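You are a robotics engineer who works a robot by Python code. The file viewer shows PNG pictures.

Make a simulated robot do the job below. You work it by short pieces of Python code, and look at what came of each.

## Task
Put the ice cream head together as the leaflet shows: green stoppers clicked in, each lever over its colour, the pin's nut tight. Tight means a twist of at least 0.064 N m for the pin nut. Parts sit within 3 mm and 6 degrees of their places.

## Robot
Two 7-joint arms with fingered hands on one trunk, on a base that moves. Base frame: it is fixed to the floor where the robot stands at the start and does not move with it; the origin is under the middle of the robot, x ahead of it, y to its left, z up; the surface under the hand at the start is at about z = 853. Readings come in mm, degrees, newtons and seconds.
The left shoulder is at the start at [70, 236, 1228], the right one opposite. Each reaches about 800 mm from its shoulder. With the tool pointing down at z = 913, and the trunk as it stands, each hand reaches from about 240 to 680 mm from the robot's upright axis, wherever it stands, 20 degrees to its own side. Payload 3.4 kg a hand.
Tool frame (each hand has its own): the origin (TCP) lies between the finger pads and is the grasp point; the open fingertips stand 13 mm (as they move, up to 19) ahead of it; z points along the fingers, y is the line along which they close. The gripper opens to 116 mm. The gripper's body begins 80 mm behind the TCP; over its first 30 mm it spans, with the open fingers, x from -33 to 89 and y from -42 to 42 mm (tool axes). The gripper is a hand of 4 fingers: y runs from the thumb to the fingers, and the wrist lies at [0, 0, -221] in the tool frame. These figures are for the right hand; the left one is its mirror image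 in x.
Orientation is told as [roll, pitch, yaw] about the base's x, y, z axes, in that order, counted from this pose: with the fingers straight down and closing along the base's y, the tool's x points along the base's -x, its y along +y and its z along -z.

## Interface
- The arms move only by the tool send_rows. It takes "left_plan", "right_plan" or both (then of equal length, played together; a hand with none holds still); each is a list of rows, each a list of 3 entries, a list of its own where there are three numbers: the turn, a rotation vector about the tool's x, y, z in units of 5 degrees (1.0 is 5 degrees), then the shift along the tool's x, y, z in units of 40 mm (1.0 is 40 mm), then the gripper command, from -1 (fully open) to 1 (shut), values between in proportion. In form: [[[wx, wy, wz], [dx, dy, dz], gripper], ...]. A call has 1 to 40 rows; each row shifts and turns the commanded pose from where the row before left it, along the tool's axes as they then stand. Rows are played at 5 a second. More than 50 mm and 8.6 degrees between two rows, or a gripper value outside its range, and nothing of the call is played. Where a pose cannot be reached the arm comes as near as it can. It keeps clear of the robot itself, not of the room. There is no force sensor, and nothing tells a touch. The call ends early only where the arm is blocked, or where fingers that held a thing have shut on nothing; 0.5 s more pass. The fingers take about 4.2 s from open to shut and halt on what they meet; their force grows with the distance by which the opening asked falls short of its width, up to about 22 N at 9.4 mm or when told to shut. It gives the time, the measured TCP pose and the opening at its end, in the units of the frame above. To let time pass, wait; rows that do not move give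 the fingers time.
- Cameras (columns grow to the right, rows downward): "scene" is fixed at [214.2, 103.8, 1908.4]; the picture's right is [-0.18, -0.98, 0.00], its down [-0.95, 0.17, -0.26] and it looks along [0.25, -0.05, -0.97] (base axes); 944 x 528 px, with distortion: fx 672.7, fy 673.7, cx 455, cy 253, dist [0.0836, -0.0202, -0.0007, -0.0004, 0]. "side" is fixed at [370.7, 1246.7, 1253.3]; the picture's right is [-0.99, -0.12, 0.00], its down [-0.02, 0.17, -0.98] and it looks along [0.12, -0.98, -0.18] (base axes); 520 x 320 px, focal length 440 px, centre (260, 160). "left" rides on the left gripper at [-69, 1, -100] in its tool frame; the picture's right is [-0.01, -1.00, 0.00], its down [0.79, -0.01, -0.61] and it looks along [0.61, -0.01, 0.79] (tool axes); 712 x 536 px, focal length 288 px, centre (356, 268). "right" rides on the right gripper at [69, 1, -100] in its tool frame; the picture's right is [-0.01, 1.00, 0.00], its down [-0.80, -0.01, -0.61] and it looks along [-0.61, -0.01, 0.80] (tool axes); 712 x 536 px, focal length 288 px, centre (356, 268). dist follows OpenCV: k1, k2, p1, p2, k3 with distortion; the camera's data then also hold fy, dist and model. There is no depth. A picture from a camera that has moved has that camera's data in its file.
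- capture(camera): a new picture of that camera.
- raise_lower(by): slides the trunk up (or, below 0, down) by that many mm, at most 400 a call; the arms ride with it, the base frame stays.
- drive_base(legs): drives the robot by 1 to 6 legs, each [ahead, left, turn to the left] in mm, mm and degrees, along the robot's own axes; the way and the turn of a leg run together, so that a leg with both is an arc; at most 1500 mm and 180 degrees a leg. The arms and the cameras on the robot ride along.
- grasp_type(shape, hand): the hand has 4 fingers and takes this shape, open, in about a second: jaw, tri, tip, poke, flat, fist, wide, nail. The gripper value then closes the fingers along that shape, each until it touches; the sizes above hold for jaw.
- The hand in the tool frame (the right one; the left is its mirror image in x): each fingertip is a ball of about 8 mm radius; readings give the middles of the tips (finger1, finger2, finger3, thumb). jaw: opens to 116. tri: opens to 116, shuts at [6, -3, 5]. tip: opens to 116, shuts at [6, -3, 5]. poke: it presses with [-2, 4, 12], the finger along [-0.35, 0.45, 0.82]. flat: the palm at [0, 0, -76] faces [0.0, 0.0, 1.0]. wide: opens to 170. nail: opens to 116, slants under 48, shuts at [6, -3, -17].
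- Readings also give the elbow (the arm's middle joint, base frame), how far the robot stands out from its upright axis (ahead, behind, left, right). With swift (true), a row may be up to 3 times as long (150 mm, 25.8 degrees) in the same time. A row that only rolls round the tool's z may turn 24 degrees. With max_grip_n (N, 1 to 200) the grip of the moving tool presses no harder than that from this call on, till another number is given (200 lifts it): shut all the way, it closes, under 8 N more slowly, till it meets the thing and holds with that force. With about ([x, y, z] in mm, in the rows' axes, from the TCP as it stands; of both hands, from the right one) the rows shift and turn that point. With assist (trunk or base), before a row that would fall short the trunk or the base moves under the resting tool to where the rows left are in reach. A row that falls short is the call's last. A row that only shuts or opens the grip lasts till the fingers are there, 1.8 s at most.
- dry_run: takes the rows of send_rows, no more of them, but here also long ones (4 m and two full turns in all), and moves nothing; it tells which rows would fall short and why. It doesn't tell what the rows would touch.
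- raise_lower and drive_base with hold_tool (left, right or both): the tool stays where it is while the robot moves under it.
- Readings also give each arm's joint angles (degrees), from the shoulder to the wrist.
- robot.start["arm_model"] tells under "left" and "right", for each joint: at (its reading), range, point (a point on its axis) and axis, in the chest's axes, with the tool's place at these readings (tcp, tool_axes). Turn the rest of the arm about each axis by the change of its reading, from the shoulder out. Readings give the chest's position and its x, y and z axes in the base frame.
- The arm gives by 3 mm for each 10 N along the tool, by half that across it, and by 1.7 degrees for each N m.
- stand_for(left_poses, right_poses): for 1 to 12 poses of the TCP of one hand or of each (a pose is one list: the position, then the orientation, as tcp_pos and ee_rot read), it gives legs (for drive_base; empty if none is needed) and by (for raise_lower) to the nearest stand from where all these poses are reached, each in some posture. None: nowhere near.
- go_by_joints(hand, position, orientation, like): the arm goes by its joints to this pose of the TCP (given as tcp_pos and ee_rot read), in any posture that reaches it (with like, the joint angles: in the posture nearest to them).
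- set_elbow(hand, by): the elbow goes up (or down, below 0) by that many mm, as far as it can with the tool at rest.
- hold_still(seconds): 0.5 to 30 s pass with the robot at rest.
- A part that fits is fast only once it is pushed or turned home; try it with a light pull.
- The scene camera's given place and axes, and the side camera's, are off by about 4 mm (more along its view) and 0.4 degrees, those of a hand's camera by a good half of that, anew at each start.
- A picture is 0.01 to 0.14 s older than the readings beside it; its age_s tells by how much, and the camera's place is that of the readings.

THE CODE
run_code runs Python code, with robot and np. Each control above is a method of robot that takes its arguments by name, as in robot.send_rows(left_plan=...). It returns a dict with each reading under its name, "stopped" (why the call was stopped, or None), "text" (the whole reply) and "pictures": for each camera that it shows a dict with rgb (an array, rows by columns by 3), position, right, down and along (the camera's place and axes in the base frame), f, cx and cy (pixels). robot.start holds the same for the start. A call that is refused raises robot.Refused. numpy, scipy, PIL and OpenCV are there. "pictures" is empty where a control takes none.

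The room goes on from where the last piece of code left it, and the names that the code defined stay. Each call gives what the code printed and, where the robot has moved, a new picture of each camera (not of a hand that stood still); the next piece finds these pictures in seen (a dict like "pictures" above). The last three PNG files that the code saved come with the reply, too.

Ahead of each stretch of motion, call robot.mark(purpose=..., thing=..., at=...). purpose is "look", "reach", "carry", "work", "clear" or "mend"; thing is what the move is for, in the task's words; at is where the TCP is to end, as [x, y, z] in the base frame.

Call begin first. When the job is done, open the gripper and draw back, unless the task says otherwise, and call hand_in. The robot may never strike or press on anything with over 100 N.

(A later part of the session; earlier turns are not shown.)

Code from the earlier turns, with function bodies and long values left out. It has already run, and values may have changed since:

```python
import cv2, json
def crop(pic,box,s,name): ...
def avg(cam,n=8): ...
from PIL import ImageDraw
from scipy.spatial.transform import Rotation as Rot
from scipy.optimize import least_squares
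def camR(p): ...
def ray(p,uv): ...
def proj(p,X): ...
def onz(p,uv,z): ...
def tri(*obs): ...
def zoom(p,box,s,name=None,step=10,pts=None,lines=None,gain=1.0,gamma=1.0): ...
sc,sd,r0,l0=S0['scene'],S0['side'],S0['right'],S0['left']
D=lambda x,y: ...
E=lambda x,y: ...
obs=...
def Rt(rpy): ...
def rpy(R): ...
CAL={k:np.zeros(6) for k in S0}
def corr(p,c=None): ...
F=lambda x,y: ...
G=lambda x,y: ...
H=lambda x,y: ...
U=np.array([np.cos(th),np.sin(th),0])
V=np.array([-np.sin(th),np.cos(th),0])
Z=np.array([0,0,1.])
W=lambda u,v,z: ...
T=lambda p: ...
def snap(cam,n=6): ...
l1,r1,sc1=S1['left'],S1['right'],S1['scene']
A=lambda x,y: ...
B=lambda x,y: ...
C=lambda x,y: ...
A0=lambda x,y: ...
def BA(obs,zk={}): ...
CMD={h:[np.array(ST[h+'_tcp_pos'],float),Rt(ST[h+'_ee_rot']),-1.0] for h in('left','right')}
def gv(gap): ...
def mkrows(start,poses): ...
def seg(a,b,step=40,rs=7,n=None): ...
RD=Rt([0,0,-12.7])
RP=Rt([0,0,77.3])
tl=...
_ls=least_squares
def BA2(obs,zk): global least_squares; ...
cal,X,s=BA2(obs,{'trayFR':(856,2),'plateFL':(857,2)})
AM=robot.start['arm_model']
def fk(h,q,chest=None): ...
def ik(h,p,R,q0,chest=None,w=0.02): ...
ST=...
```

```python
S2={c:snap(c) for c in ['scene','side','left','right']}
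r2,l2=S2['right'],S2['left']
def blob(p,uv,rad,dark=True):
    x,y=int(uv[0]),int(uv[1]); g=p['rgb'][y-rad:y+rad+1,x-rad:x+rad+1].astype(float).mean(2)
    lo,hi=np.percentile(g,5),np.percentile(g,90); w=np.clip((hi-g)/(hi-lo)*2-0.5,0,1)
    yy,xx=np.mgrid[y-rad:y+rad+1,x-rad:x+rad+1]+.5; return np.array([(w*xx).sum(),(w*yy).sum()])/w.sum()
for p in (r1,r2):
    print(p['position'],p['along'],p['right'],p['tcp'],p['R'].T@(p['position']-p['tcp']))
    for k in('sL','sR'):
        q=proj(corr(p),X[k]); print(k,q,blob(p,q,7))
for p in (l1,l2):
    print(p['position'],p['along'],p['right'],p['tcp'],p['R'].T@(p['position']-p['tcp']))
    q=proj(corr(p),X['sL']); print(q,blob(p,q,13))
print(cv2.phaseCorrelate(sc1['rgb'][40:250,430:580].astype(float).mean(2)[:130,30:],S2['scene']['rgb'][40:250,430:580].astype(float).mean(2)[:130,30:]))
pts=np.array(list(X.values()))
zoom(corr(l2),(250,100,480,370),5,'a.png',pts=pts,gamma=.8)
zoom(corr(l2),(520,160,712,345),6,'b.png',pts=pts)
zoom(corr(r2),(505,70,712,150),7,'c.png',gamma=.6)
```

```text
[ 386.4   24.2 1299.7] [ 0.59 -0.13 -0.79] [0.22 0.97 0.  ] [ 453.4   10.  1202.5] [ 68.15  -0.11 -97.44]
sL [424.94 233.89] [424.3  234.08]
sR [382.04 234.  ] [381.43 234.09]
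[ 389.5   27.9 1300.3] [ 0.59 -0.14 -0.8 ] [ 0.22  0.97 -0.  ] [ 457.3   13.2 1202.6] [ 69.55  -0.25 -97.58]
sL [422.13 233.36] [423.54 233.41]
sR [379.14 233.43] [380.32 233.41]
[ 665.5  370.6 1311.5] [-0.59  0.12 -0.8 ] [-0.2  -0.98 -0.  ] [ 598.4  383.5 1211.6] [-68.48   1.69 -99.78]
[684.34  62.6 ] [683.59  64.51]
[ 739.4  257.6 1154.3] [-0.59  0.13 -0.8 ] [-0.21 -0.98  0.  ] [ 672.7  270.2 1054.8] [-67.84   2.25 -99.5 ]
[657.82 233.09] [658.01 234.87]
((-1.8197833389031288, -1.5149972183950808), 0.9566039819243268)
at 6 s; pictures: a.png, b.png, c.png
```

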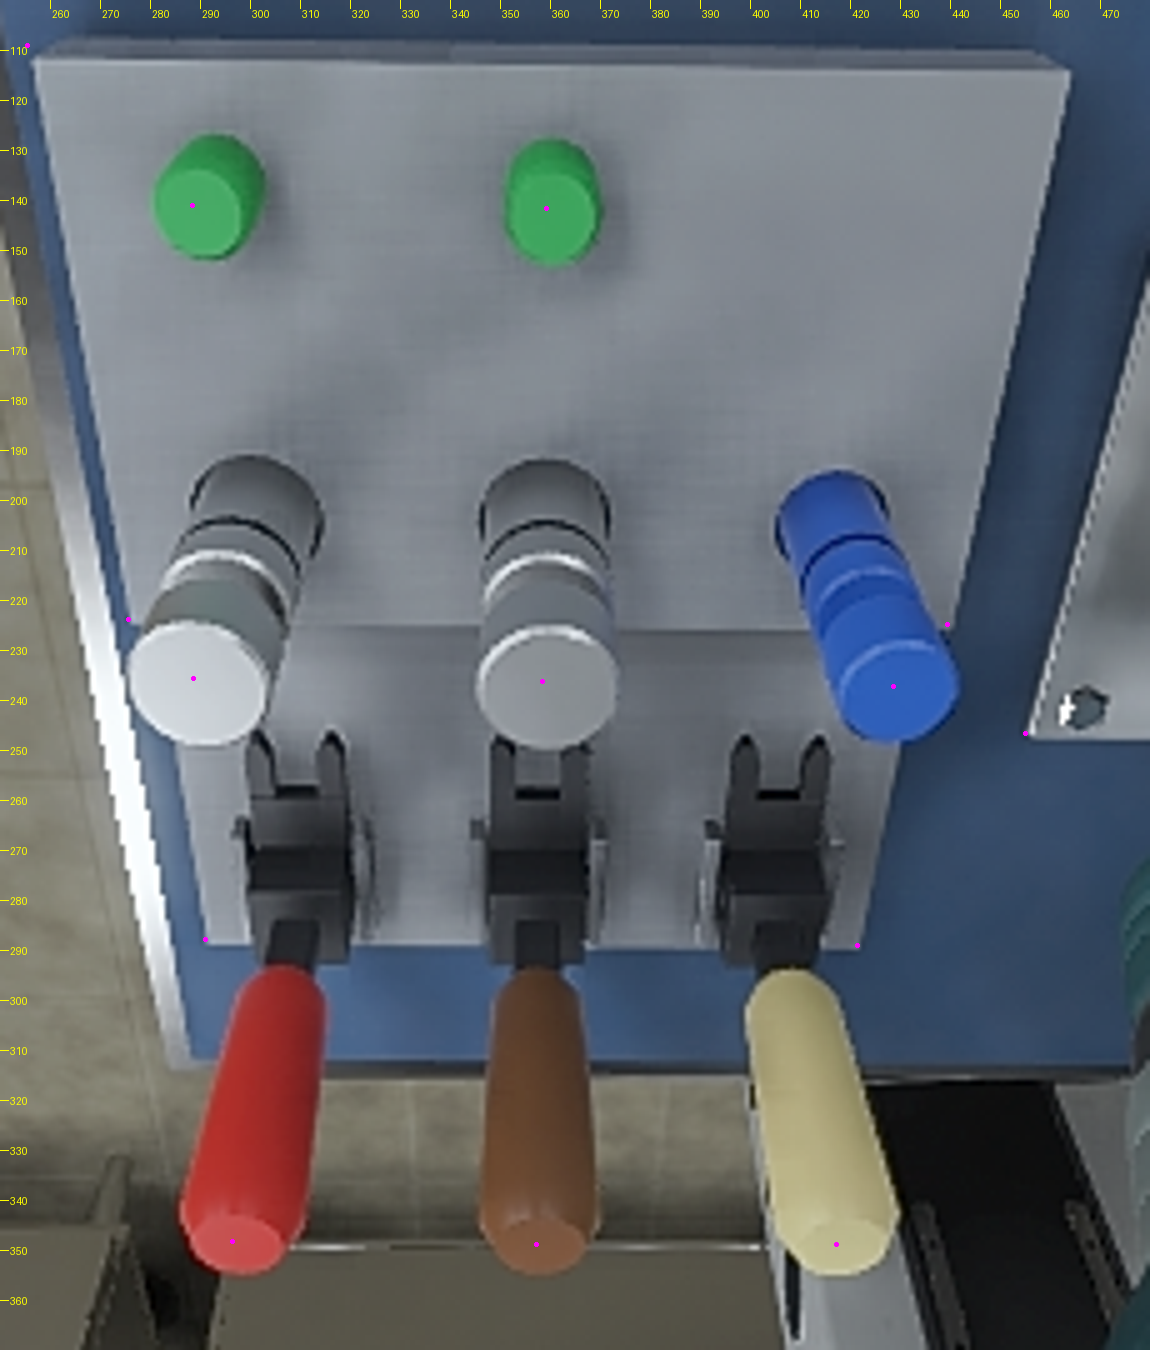

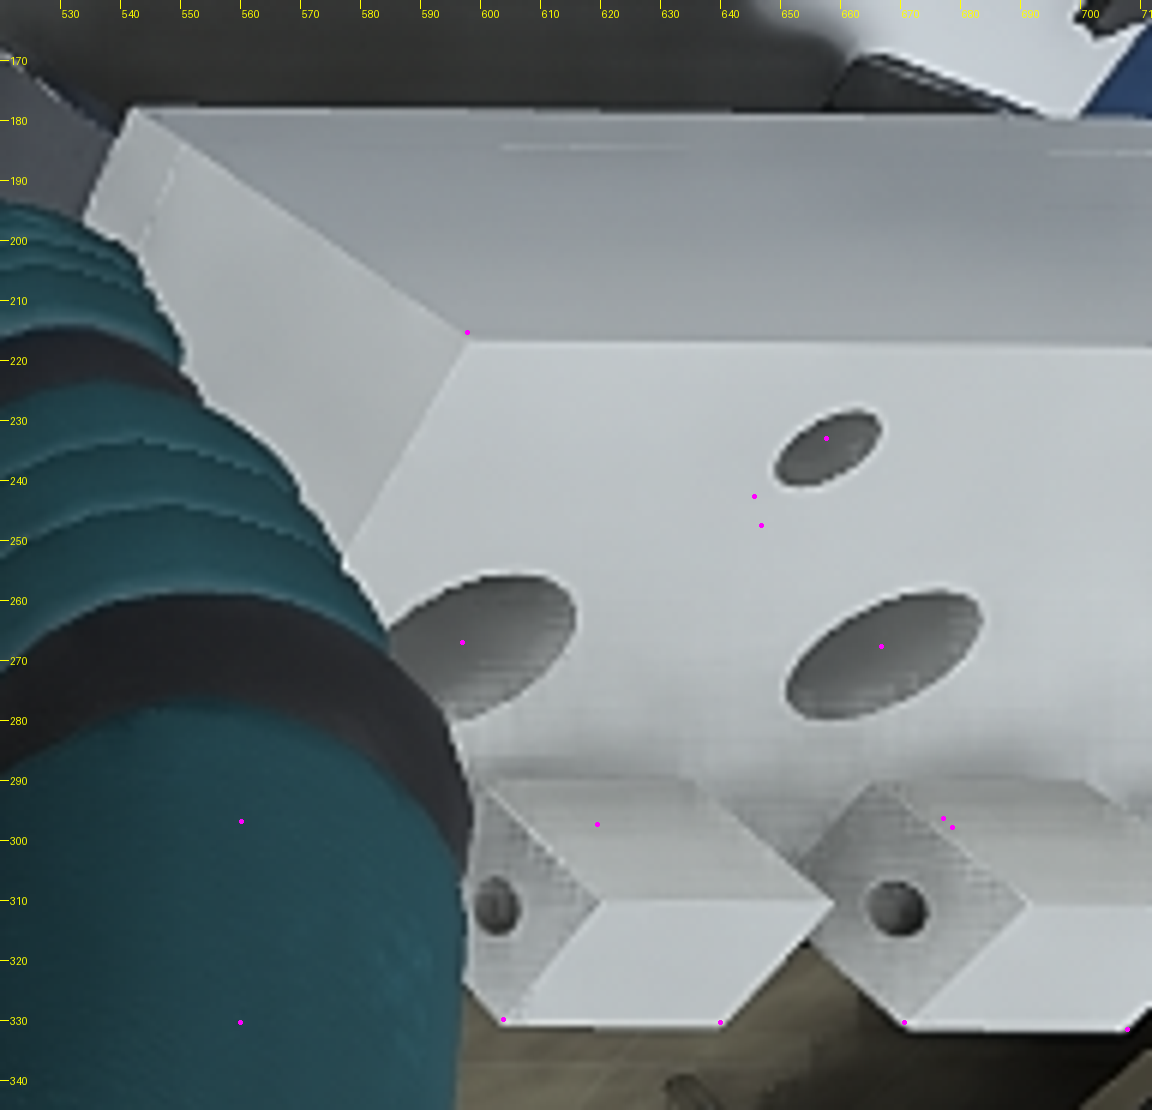

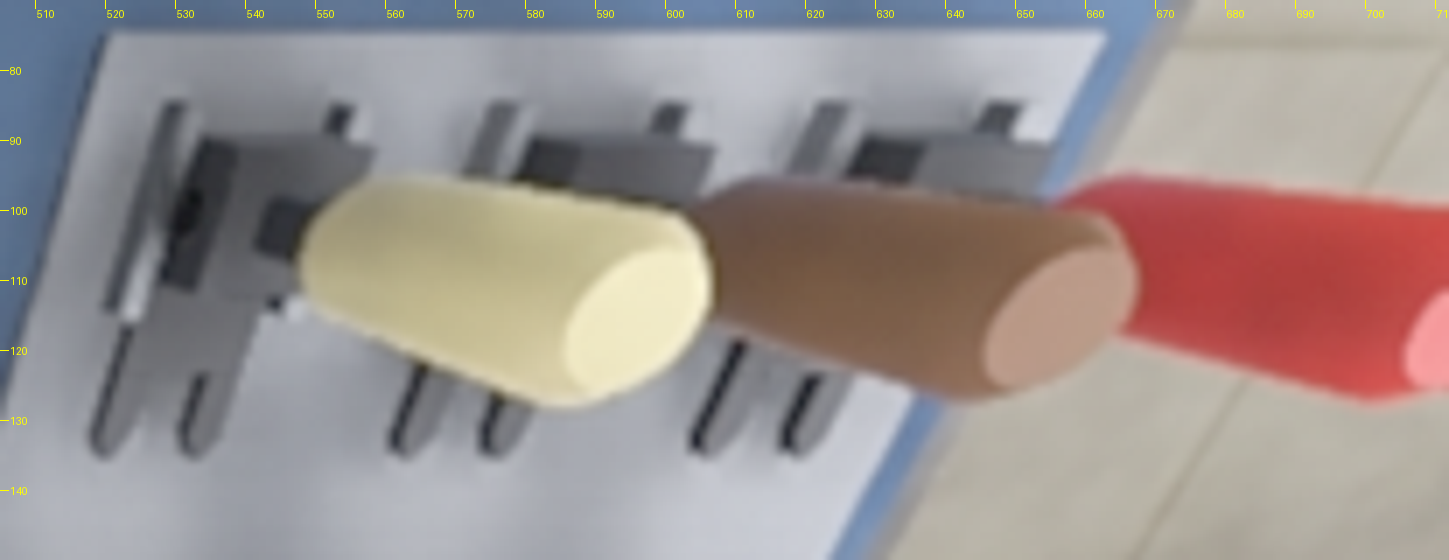

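```python
def play(left=None,right=None,**kw):
    global ST
    plans={'left':left,'right':right}; n=max(len(p) for p in plans.values() if p); args={}
    for h,p in plans.items():
        if p:
            p=list(p)+[p[-1]]*(n-len(p)); plans[h]=p; args[h+'_plan']=mkrows(CMD[h],p)
    ST=robot.send_rows(**args,**kw)
    for h,p in plans.items():
        if p:
            CMD[h]=list(p[-1])
            print(h,'cmd',T(p[-1][0]),'read',T(ST[h+'_tcp_pos']),ST[h+'_ee_rot'],'gap',ST[h+'_finger_gap'],'tips',ST[h+'_fingertips'],'q',ST[h+'_joint angles'])
    print('stopped:',ST['stopped'],'t',ST['clock'])
    known=('clock','left_','right_','trunk travel','robot x','stands out','chest')
    for l in ST['text'].split('\n'):
        if not l.startswith(known): print('>>',l)
    return ST
def path(h,*wps,step=40,rs=7):
    a=CMD[h]; out=[]
    for w in wps:
        b=(W(*w[0]),a[1] if w[1] is None else w[1],a[2] if w[2] is None else w[2])
        out+=seg(a,b,step=w[3] if len(w)>3 else step,rs=rs); a=b
    return out
CMD['right']=[np.array([455.8,12,1202.6]),Rt([0,0,-12.3]),-1.0]
pr=path('right',((411,-165,1090),RP,-1))
pl=seg(CMD['left'],(W(597,411,965),RD,gv(44)),n=len(pr))
play(left=pl,right=pr);
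```

```text
left cmd [597. 411. 965.] read [596.7  410.73 965.9 ] [0.0, 0.0, -12.6] gap 44.3 tips [[-19.2, 30.3, 5.1], [18.5, 29.9, 4.3], [18.7, -30.0, 4.8], [-19.0, -30.3, 4.2]] q [93.8, 52.8, -101.8, 95.7, -88.7, 80.8, -47.8]
right cmd [ 411. -165. 1090.] read [ 410.11 -166.82 1087.8 ] [-0.1, 0.1, 77.3] gap 115.9 tips [[19.1, 65.5, 5.3], [-19.3, 66.3, 5.1], [-18.4, -66.0, 4.1], [18.8, -65.5, 5.1]] q [136.4, 93.6, -116.6, 137.1, -77.2, 105.2, 46.3]
stopped: None t 10.2
>> left joints allow a turn about the tool's z of: [120.0, -220.0]
>> right joints allow a turn about the tool's z of: [120.0, -210.0]
at 10 s; pictures: scene, right, left, side
```

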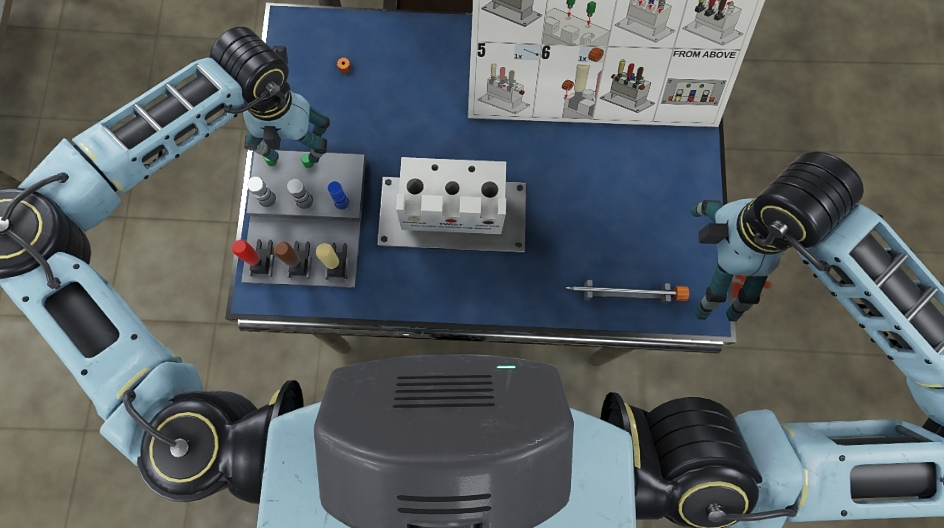

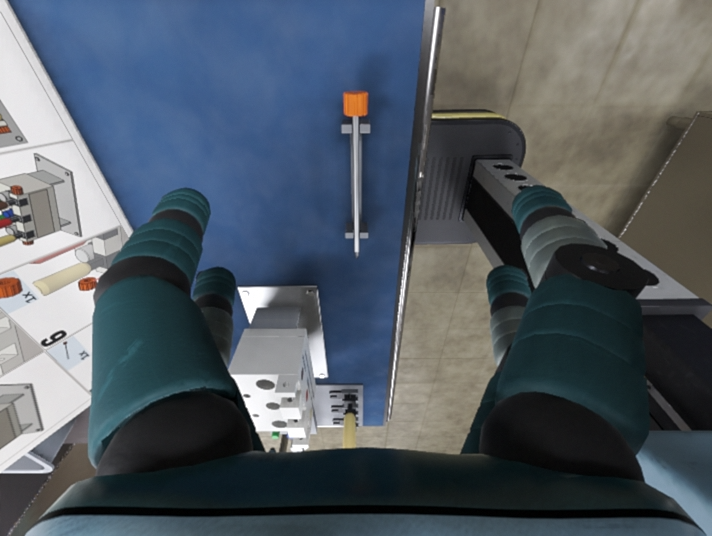

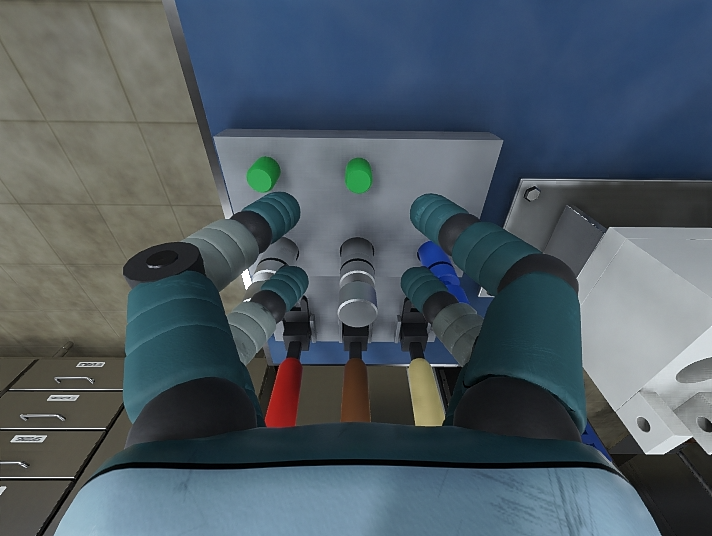

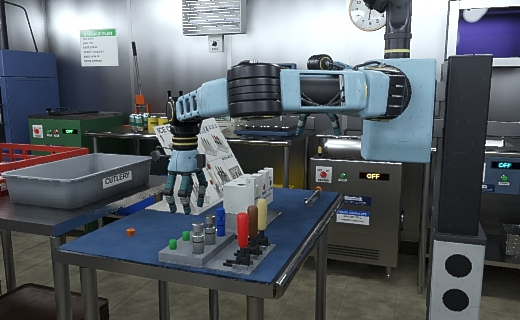

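```python
l3=snap('left'); r3=snap('right')
def circ(c,r,n=(0,0,1),N=48):
    n=np.array(n,float); n/=np.linalg.norm(n); a=np.cross(n,[1,0,0] if abs(n[0])<.9 else [0,1,0]); a/=np.linalg.norm(a); b=np.cross(n,a)
    t=np.linspace(0,2*np.pi,N+1); return np.array(c)+r*(np.outer(np.cos(t),a)+np.outer(np.sin(t),b))
def ball(p,c,r):
    d=c-p['position']; L=np.linalg.norm(d); return circ(c-d*(r/L)**2,r*np.sqrt(1-(r/L)**2),d)
MOUNT={}
for h,ps in (('left',(l1,l2,l3)),('right',(r1,r2,r3))):
    t=np.array([p['R'].T@(p['position']-p['tcp']) for p in ps]); M=np.array([camR(p)@p['R'] for p in ps])
    print(t,np.round(M.mean(0),4).tolist()); MOUNT[h]=(t.mean(0),M.mean(0))
def toolcam(p):
    q=dict(p); q['position']=MOUNT[p['cam']][0]; q['right'],q['down'],q['along']=MOUNT[p['cam']][1]; return corr(q)
q=toolcam(l3); zoom(q,(230,180,480,320),5,'a.png',lines=[ball(q,t,8) for t in l3['tips']],gamma=.7)
q=toolcam(r3); zoom(q,(140,175,580,320),3,'b.png',lines=[ball(q,t,8) for t in r3['tips']],gamma=.7)
zoom(corr(l3),(570,215,712,465),5,'c.png',pts=pts)
```

```text
[[-68.48   1.69 -99.78]
 [-67.84   2.25 -99.5 ]
 [-68.66   1.82 -99.2 ]] [[-0.0101, -0.9999, -0.0007], [0.796, -0.0076, -0.6053], [0.6053, -0.0067, 0.796]]
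[[ 68.15  -0.11 -97.44]
 [ 69.55  -0.25 -97.58]
 [ 69.66  -0.25 -99.78]] [[-0.0099, 0.9999, -0.0001], [-0.7952, -0.0079, -0.6064], [-0.6063, -0.0059, 0.7952]]
at 10 s; pictures: a.png, b.png, c.png
```

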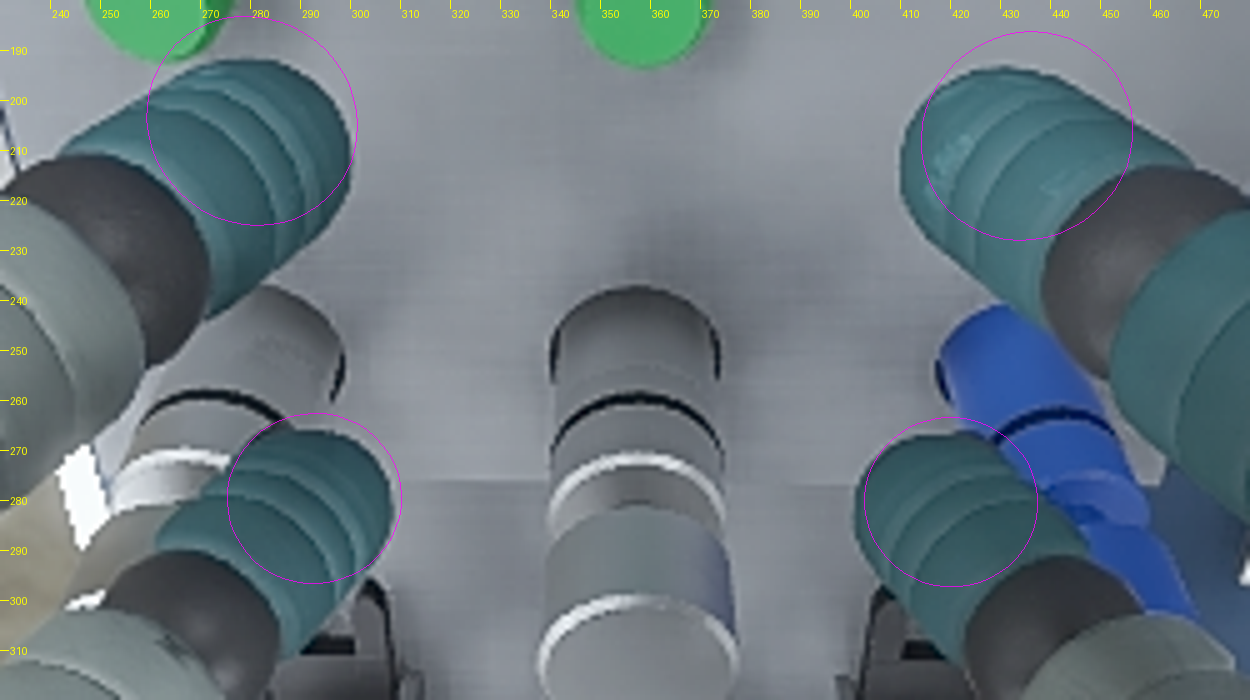

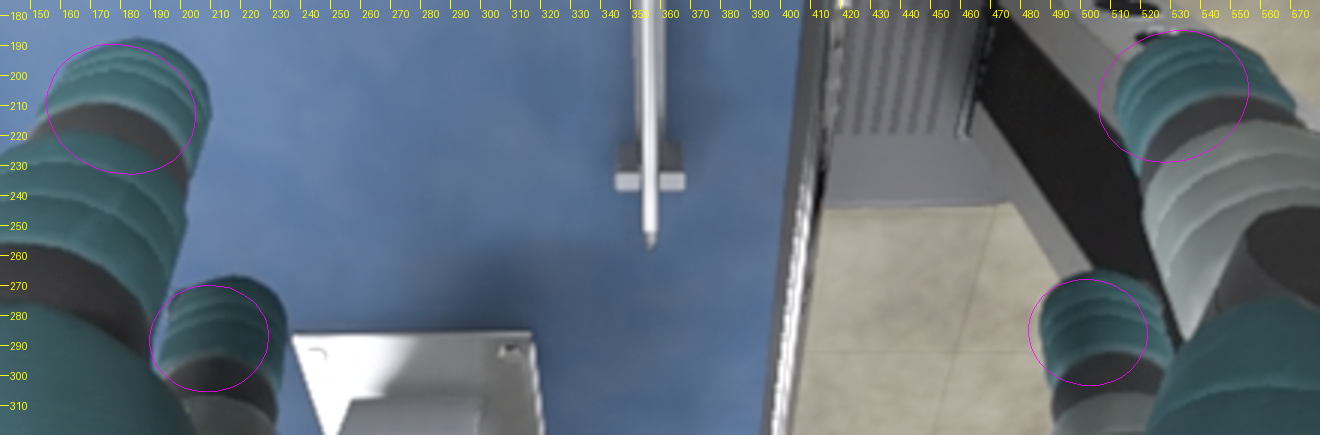

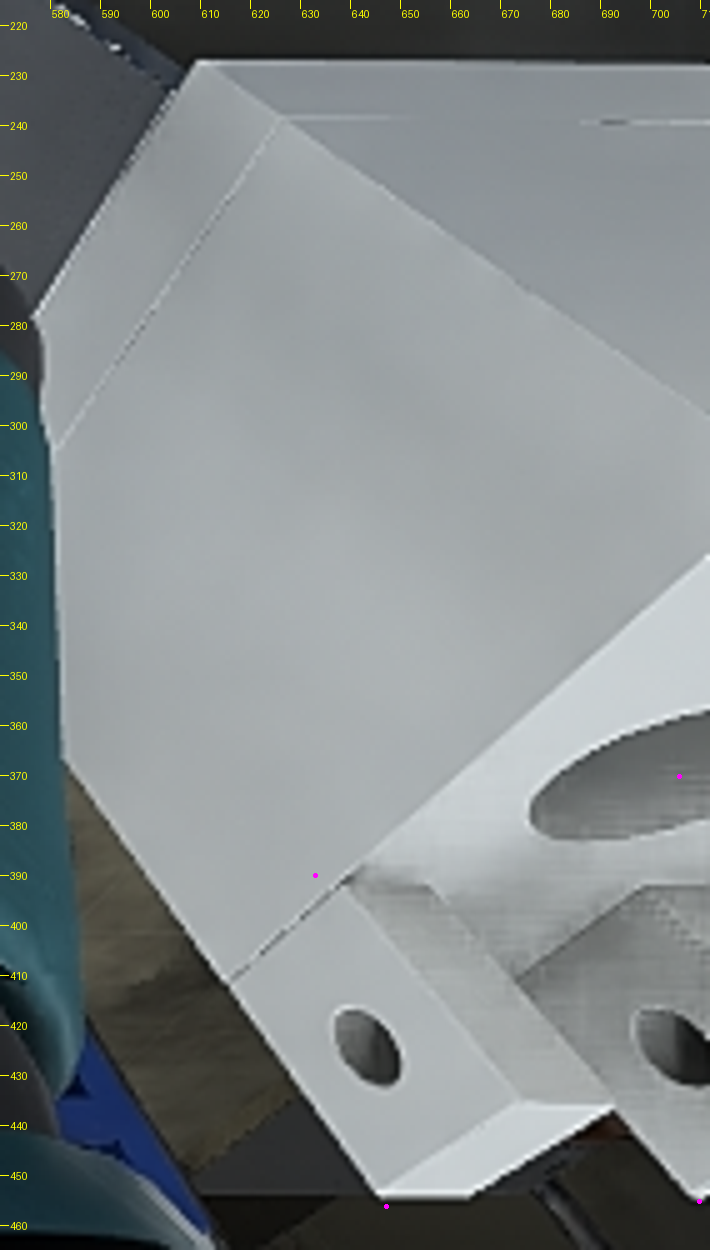

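```python
from scipy.ndimage import map_coordinates, gaussian_filter1d
def search(p,q,n,rg):
    if 'F' not in p: p['F']=p['rgb'].astype(float)
    s=np.arange(-rg-1.5,rg+1.51,0.25); xy=q[:,None,:]+n[:,None,:]*s[None,:,None]-0.5
    pr=np.stack([map_coordinates(p['F'][...,c],[xy[...,1],xy[...,0]],order=1,mode='nearest') for c in range(3)],-1)
    g=np.linalg.norm(gaussian_filter1d(pr,2.2,axis=1,order=1),axis=2)*4
    gw=g*np.exp(-0.5*(s/(rg*0.9))**2); gw[:,np.abs(s)>rg]=0
    ismax=np.zeros_like(g,bool); ismax[:,1:-1]=(g[:,1:-1]>=g[:,:-2])&(g[:,1:-1]>g[:,2:]); gw=gw*ismax
    i=np.clip(gw.argmax(1),1,len(s)-2); k=np.arange(len(q)); a,b,c=g[k,i-1],g[k,i],g[k,i+1]
    off=s[i]+0.25*np.clip(0.5*(a-c)/(a-2*b+c-1e-9),-1,1)
    H_,W_=p['rgb'].shape[:2]
    ok=(gw.max(1)>0)&(q[:,0]>3)&(q[:,0]<W_-3)&(q[:,1]>3)&(q[:,1]<H_-3)
    return q+n*off[:,None],b*ok
def efit(model,x0,sig,rgs=(6,3,2,1.5),thr=6,mask=None,verbose=True):
    # model(x)-> list of (pic, Nx2 pixel polyline)
    x0=np.array(x0,float); x=x0.copy(); sig=np.array(sig,float)
    for rg in rgs:
        Q=[];N=[];OK=[];PP=[]
        for p,q in model(x):
            t=np.gradient(q,axis=0); t/=np.linalg.norm(t,axis=1)[:,None]+1e-9; n=np.c_[-t[:,1],t[:,0]]
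            e,g=search(p,q,n,rg); ok=g>thr
            if mask is not None and id(p) in mask:
                m=mask[id(p)]; ok&=~m[np.clip(q[:,1].astype(int),0,m.shape[0]-1),np.clip(q[:,0].astype(int),0,m.shape[1]-1)]
            Q.append(e);N.append(n);OK.append(ok);PP+= [id(p)]*len(q)
        Q,N,OK,PP=np.vstack(Q),np.vstack(N),np.concatenate(OK),np.array(PP)
        def res(y): return ((np.vstack([q for _,q in model(x0+y*sig)])-Q)*N).sum(1)[OK]
        y=(x-x0)/sig
        r0_=res(y); J=np.stack([(res(y+1e-3*np.eye(len(y))[i])-r0_)/1e-3 for i in range(len(y))],1)
        d=np.zeros(len(y)); c=max(0.35,rg/5)
        for _ in range(25):
            r=r0_+J@d; w=1/(1+(r/(c if _>3 else rg))**2)/0.6**2
            Hs=J.T@(J*w[:,None])+np.eye(len(y)); d=-np.linalg.solve(Hs,J.T@(w*r0_)+y)
        x=x0+(y+d)*sig
    r=res(y+d); sd_=np.sqrt(np.diag(np.linalg.inv(Hs)))*sig
    efit.last=(Q[OK],r,PP[OK]); efit.sd=sd_
    if verbose: print('n',OK.sum(),'/',len(OK),'med',np.median(np.abs(r)).round(2),'x',x,'sd',sd_)
    return x
def show(p,model,x,box,s,name,gamma=.8):
    im=zoom(p,box,s,gamma=gamma,step=20); d=ImageDraw.Draw(im,'RGBA')
    for pp,q in model(x):
        if pp is p: d.line([((a-box[0])*s,(b-box[1])*s) for a,b in q],fill=(255,0,255,170))
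    Q,r,PP=efit.last
    for (a,b),e,i in zip(Q,r,PP):
        if i==id(p): a,b=(a-box[0])*s,(b-box[1])*s; d.ellipse([a-1,b-1,a+1,b+1],fill=(255,255,0) if abs(e)<.6 else (255,0,0))
    im.save(name)
def mk(p,pos,M): return {'position':pos,'right':M[0],'down':M[1],'along':M[2],'f':p['f'],'cx':p['cx'],'cy':p['cy'],'rgb':p['rgb'],'cam':p['cam']}
def tipmodel(h,pics):
    def m(x):
        out=[]
        for p,gap in pics:
            q=mk(p,MOUNT[h][0]+x[:3],MOUNT[h][1]@Rot.from_rotvec(np.radians(x[3:6])).as_matrix().T)
            for sx in(-1,1):
                for sy in(-1,1):
                    c=np.array([19*sx,sy*(gap/2+8),4.8]); d=c-q['position']; L=np.linalg.norm(d); d/=L
                    a=np.cross(q['down'],d); a/=np.linalg.norm(a); b=np.cross(d,a)
                    side=-np.sign((c-q['position'])@q['right'])
                    t=np.radians(np.linspace(-15,110,30) if gap<80 else np.linspace(-35,85,30))
                    out.append((p,proj(q,c-d*x[6]**2/L+x[6]*(np.outer(np.sin(t),a)*side-np.outer(np.cos(t),b)))))
        return out
    return m
m=tipmodel('left',[(l2,115.9),(l3,44.3)]); xl=efit(m,[-2,-1,1,0,0,0,8],[3,3,3,.2,.2,.2,.5],rgs=(6,4,3,2))
show(l3,m,xl,(230,180,480,320),5,'a.png'); show(l2,m,xl,(140,175,580,320),3,'b.png')
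m=tipmodel('right',[(r3,115.9),(r2,115.9)]); xr=efit(m,[0,0,0,0,0,0,xl[6]],[3,3,3,.2,.2,.2,.1],rgs=(6,4,3,2))
show(r3,m,xr,(140,175,580,320),3,'c.png')
print(MOUNT['left'][0]+xl[:3],MOUNT['right'][0]+xr[:3], toolcam(l3)['position'],toolcam(r3)['position'])
```

```text
n 238 / 240 med 0.34 x [-4.41 -1.51 -1.22  0.03  0.74 -0.01  7.79] sd [0.22 0.23 0.23 0.08 0.12 0.05 0.05]
n 239 / 240 med 0.17 x [-1.3  -0.84  2.1   0.16 -0.39 -0.03  7.59] sd [0.18 0.28 0.18 0.09 0.1  0.05 0.06]
[ -72.73    0.41 -100.72] [ 67.81  -1.04 -96.17] [ -68.4    1.3 -100.2] [ 67.06   1.08 -94.28]
at 10 s; pictures: a.png, b.png, c.png
```

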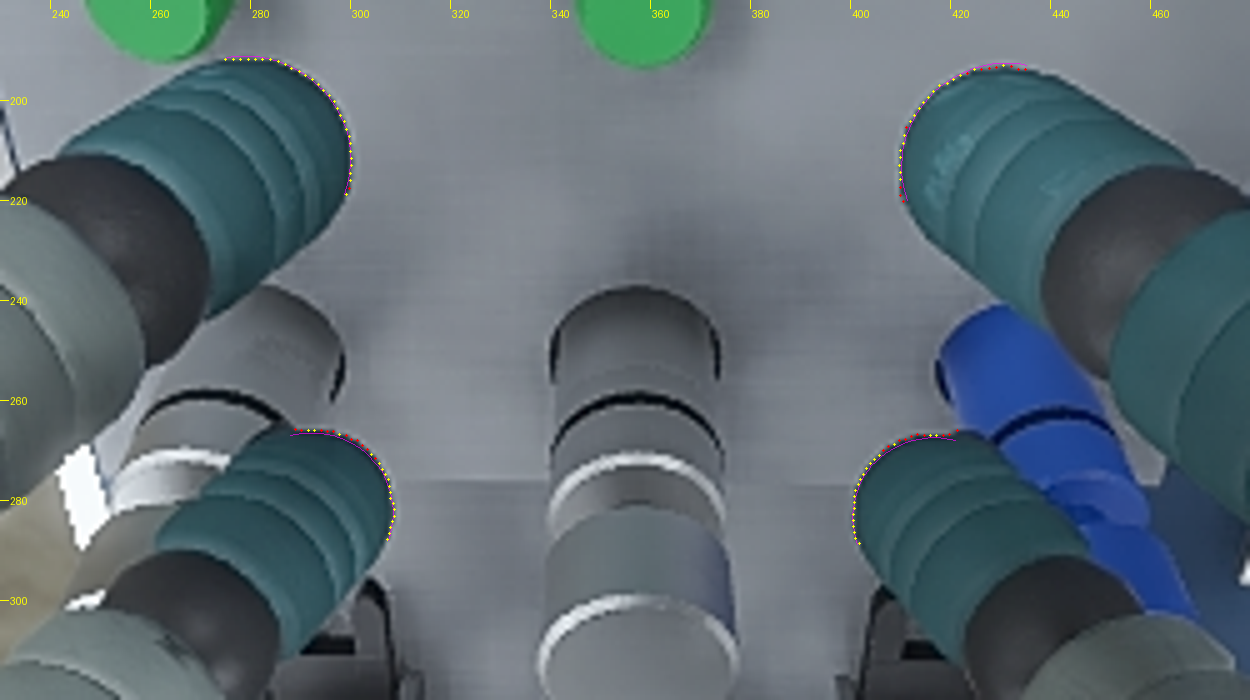

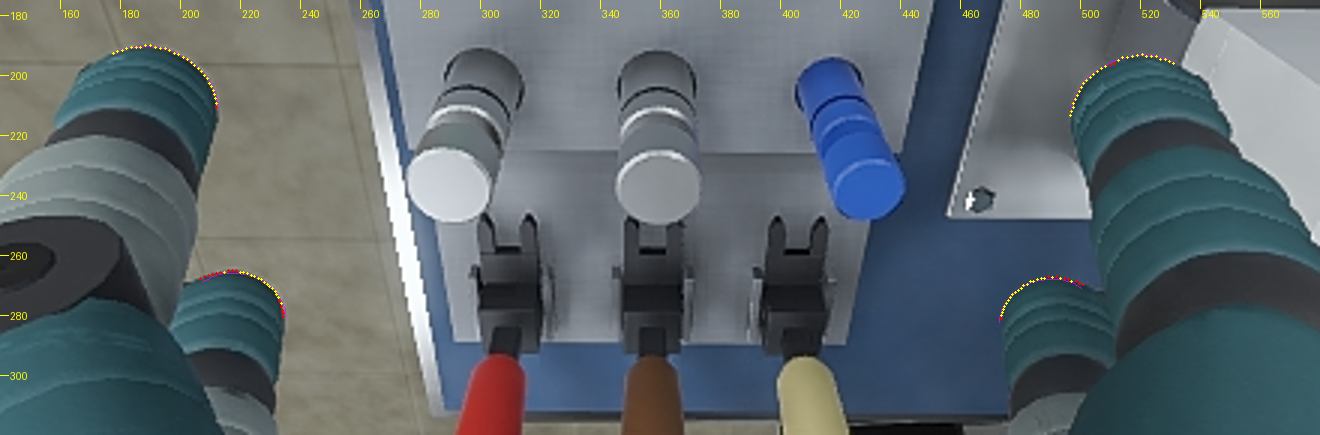

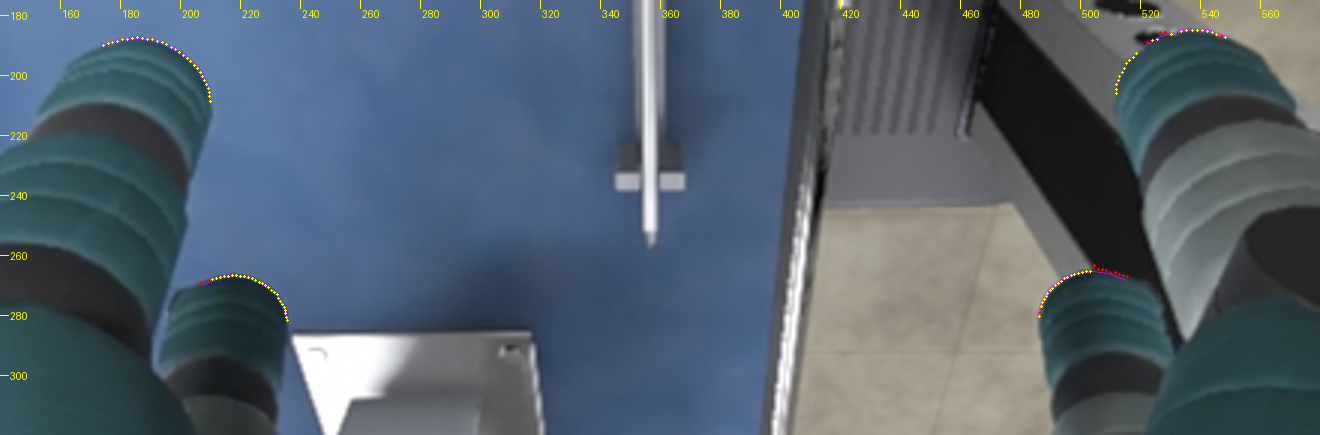

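```python
def tipmodel2(h,pics):
    def m(x):
        out=[]
        for p,gap in pics:
            q=mk(p,MOUNT[h][0]+x[:3],MOUNT[h][1]@Rot.from_rotvec(np.radians(x[3:6])).as_matrix().T)
            for sx in(-1,1):
                for sy in(-1,1):
                    c=np.array([x[7]*sx,sy*(gap/2+x[8]),4.8]); d=c-q['position']; L=np.linalg.norm(d); d/=L
                    a=np.cross(q['down'],d); a/=np.linalg.norm(a); b=np.cross(d,a)
                    side=-np.sign((c-q['position'])@q['right'])
                    t=np.radians(np.linspace(-5,110,30) if gap<80 else np.linspace(-15,85,30))
                    out.append((p,proj(q,c-d*x[6]**2/L+x[6]*(np.outer(np.sin(t),a)*side-np.outer(np.cos(t),b)))))
        return out
    return m
xl=efit(tipmodel2('left',[(l2,115.9),(l3,44.3)]),[-3,-1,-1,0,0,0,7.7,18.9,8],[3,3,3,.1,.1,.1,.5,.4,.4],rgs=(4,3,2))
xr=efit(tipmodel2('right',[(r3,115.9),(r2,115.9)]),[0,-1,2,0,0,0,*xl[6:]],[3,3,3,.1,.1,.1,.1,.1,.05],rgs=(4,3,2))
def orth(M): u,s,vt=np.linalg.svd(M); return u@vt
MT={h:(MOUNT[h][0]+x[:3],orth(MOUNT[h][1])@Rot.from_rotvec(np.radians(x[3:6])).as_matrix().T) for h,x in(('left',xl),('right',xr))}
print(MT['left'][0],MT['right'][0])
BT=np.array([U,V,Z])   # base -> table
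def tcam(p,e=np.zeros(6)):
    # camera in table frame, with pose correction e (shift, rotation about TCP / camera)
    dR=Rot.from_rotvec(np.radians(e[3:6])).as_matrix()
    if p['cam'] in MT:
        R=dR@BT@p['R']; t=BT@p['tcp']+e[:3]; q=mk(p,t+R@MT[p['cam']][0],MT[p['cam']][1]@R.T); q['t']=t;q['Rw']=R
    else:
        c=corr(p); q=dict(p); q['position']=BT@c['position']+e[:3]; q['right'],q['down'],q['along']=camR(c)@BT.T@dR.T
    return q
def fmask(p):
    a=p['rgb'].astype(int); R_,G_,B_=a[...,0],a[...,1],a[...,2]
    m=((G_-R_>12)&(np.abs(G_-B_)<16)&(G_>1.25*R_)).astype(np.uint8)
    m=cv2.morphologyEx(m,cv2.MORPH_OPEN,np.ones((5,5),np.uint8)); m=cv2.morphologyEx(m,cv2.MORPH_CLOSE,np.ones((15,15),np.uint8))
    return cv2.dilate(m,np.ones((9,9),np.uint8))>0
def line(a,b,n): return np.array(a,float)+np.outer(np.linspace(.08,.92,n) if n<20 else np.linspace(.03,.97,n),np.array(b,float)-np.array(a,float))
H0=np.array([531.6,169.4,977.0])
hn=['hw','front','back','sp','rW','rB','sdu','sdv','rS','lugH','lugB','gap','pu','pz','rP','bot']
hd=np.array([78,-45,45,55,11.8,10.3,31,27.5,5,24,-23,12.5,-34,13,3.5,-66.])
def headcurves(d):
    hw,fr,bk,sp,rW,rB,sdu,sdv,rS,lH,lB,gp,pu,pz,rP,bot=d; L=[]
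    for v,r in((sp,rW),(0,rB),(-sp,rW)): L.append(circ([0,v,0],r,N=40))
    for v in(sdv,-sdv): L.append(circ([sdu,v,0],rS,N=24))
    L.append(line([bk,-hw,0],[bk,hw,0],40))
    for s in(-1,1):
        L+=[line([lB,s*hw,0],[bk,s*hw,0],20),line([bk,s*hw,0],[bk,s*hw,bot],12),line([fr,s*hw,lH],[fr,s*hw,bot],12),line([fr,s*hw,bot],[bk,s*hw,bot],12)]
    L+=[line([bk,-hw,bot],[bk,hw,bot],20),line([fr,-hw,bot],[fr,hw,bot],20)]
    lugs=[(-hw,-sp-gp),(-sp+gp,-gp),(gp,sp-gp),(sp+gp,hw)]; boxes=[([fr,-hw,bot],[bk,hw,0])]
    for a,b in lugs:
        n=4 if b-a<15 else 10
        L+=[line([fr,a,lH],[fr,b,lH],n),line([lB,a,lH],[lB,b,lH],n)]
        for v in(a,b): L+=[line([fr,v,lH],[lB,v,lH],8),circ([pu,v,pz],rP,(0,1,0),N=14)]
        boxes.append(([fr,a,-5],[lB,b,lH]))
    return [l+H0 for l in L],[(np.array(a)+H0,np.array(b)+H0) for a,b in boxes]
def hidden(o,Xs,boxes):
    h=np.zeros(len(Xs),bool); d=o-Xs
    for a,b in boxes:
        t1=(a+.25-Xs)/d; t2=(b-.25-Xs)/d; lo=np.minimum(t1,t2).max(1); hi=np.maximum(t1,t2).min(1); h|=(hi>np.maximum(lo,0))&(lo<1)
    return h
def visruns(q,L,boxes):
    out=[]
    for i,l in enumerate(L):
        v=~hidden(q['position'],l,boxes); v&=((l-q['position'])@q['along'])>20
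        uv=proj(q,l); Hh,Ww=q['rgb'].shape[:2]; v&=(uv[:,0]>2)&(uv[:,0]<Ww-2)&(uv[:,1]>2)&(uv[:,1]<Hh-2)
        if np.allclose(l[0],l[-1]) and np.linalg.svd(uv-uv.mean(0))[1][1]/np.sqrt(len(l)/2)<2: continue
        if np.linalg.norm(uv-uv[0],axis=1).max()<5: continue
        idx=np.where(v)[0]
        for run in np.split(idx,np.where(np.diff(idx)>1)[0]+1):
            if len(run)>=3: out.append((i,run))
    return out
r0['tcp']=np.array(robot.start['right_tcp_pos']); r0['R']=Rt(robot.start['right_ee_rot'])
pics=[l1,l2,l3,r0,r1,r2,r3,sc]
MASK={id(p):fmask(p) for p in pics}
E0={}
def locate(p,extra=[],rgs=(7,4,2,1.5),sig=(2,2,2,.2,.2,.2),e0=np.zeros(6),verbose=True):
    L,bx=headcurves(hd); runs=visruns(tcam(p,e0),L,bx+extra); MASK[id(p)]=fmask(p)
    def m(e):
        q=tcam(p,e); return [(p,proj(q,L[i][r])) for i,r in runs]
    e=efit(m,e0,sig,rgs=rgs,mask=MASK,thr=3,verbose=verbose); p['e']=e; p['m']=m; return e
for p in pics: locate(p)
L,bx=headcurves(hd); RUN=[visruns(tcam(p,p['e']),L,bx) for p in pics]
def mall(x):
    L,_=headcurves(x[:16]); out=[]
    for k,p in enumerate(pics):
        q=tcam(p,x[16+6*k:22+6*k]); out+=[(p,proj(q,L[i][r])) for i,r in RUN[k]]
    return out
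sg=np.full(16,1.5); sg[3]=.1
x=efit(mall,np.r_[hd,np.concatenate([p['e'] for p in pics])],np.r_[sg,np.tile([1,1,1,.12,.12,.12],len(pics))],rgs=(3,2,1.5),mask=MASK,thr=3,verbose=False)
print(dict(zip(hn,x[:16].round(2)))); print(x[16:].reshape(-1,6))
show(l2,mall,x,(520,160,712,345),6,'a.png'); show(r1,mall,x,(305,125,500,255),6,'b.png'); show(l3,mall,x,(570,215,712,465),4,'c.png')
```

```text
n 239 / 240 med 0.11 x [-2.32 -1.58 -1.25  0.01  0.03 -0.01  7.69 18.44  7.64] sd [0.23 0.16 0.19 0.06 0.09 0.04 0.11 0.05 0.12]
n 240 / 240 med 0.4 x [-0.96 -1.2   2.39  0.04 -0.2  -0.03  7.52 17.73  7.69] sd [0.18 0.24 0.23 0.07 0.09 0.05 0.09 0.05 0.05]
[ -70.64    0.34 -100.75] [ 68.15  -1.41 -95.88]
n 284 / 302 med 0.3 x [-0.9   1.49  0.46  0.16  0.12  0.03] sd [0.84 0.47 0.78 0.11 0.12 0.09]
n 213 / 335 med 0.27 x [-0.79  2.39  0.06  0.1   0.19 -0.09] sd [0.41 0.42 0.72 0.11 0.12 0.09]
n 106 / 141 med 0.35 x [-1.27  1.09 -0.23  0.01 -0.04 -0.03] sd [0.38 0.48 0.55 0.14 0.12 0.15]
n 381 / 420 med 0.23 x [ 0.12  1.35 -1.76 -0.12  0.34 -0.01] sd [0.59 0.53 0.66 0.11 0.12 0.1 ]
n 394 / 411 med 0.22 x [ 1.08  2.36 -2.6  -0.06  0.37 -0.08] sd [0.48 0.49 0.4  0.12 0.12 0.08]
n 397 / 411 med 0.18 x [ 0.77  0.53 -2.82 -0.04  0.45  0.01] sd [0.45 0.49 0.38 0.12 0.11 0.08]
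n 336 / 406 med 0.18 x [-1.01  2.88 -0.93 -0.17  0.07 -0.03] sd [0.68 0.66 0.7  0.07 0.12 0.1 ]
n 404 / 413 med 0.19 x [-0.85 -0.18  0.45 -0.02 -0.03  0.05] sd [1.47 1.55 1.09 0.09 0.09 0.08]
{'hw': np.float64(78.09), 'front': np.float64(-45.0), 'back': np.float64(45.15), 'sp': np.float64(54.88), 'rW': np.float64(12.18), 'rB': np.float64(10.33), 'sdu': np.float64(30.85), 'sdv': np.float64(27.43), 'rS': np.float64(4.74), 'lugH': np.float64(23.8), 'lugB': np.float64(-21.09), 'gap': np.float64(12.35), 'pu': np.float64(-32.8), 'pz': np.float64(13.3), 'rP': np.float64(3.74), 'bot': np.float64(-74.42)}
[[-0.79  1.41  0.24  0.14  0.13  0.04]
 [-0.7   2.75  0.26  0.09  0.14 -0.05]
 [-1.34  0.89 -0.44 -0.01 -0.02  0.02]
 [ 0.11  1.51 -1.82 -0.16  0.3  -0.01]
 [ 1.48  2.4  -2.28 -0.1   0.46 -0.05]
 [ 0.83  0.44 -2.9  -0.04  0.42  0.06]
 [-0.98  2.55 -0.67 -0.2   0.06 -0.02]
 [-1.06 -0.28  0.67 -0.01 -0.04  0.05]]
at 10 s; pictures: a.png, b.png, c.png
```

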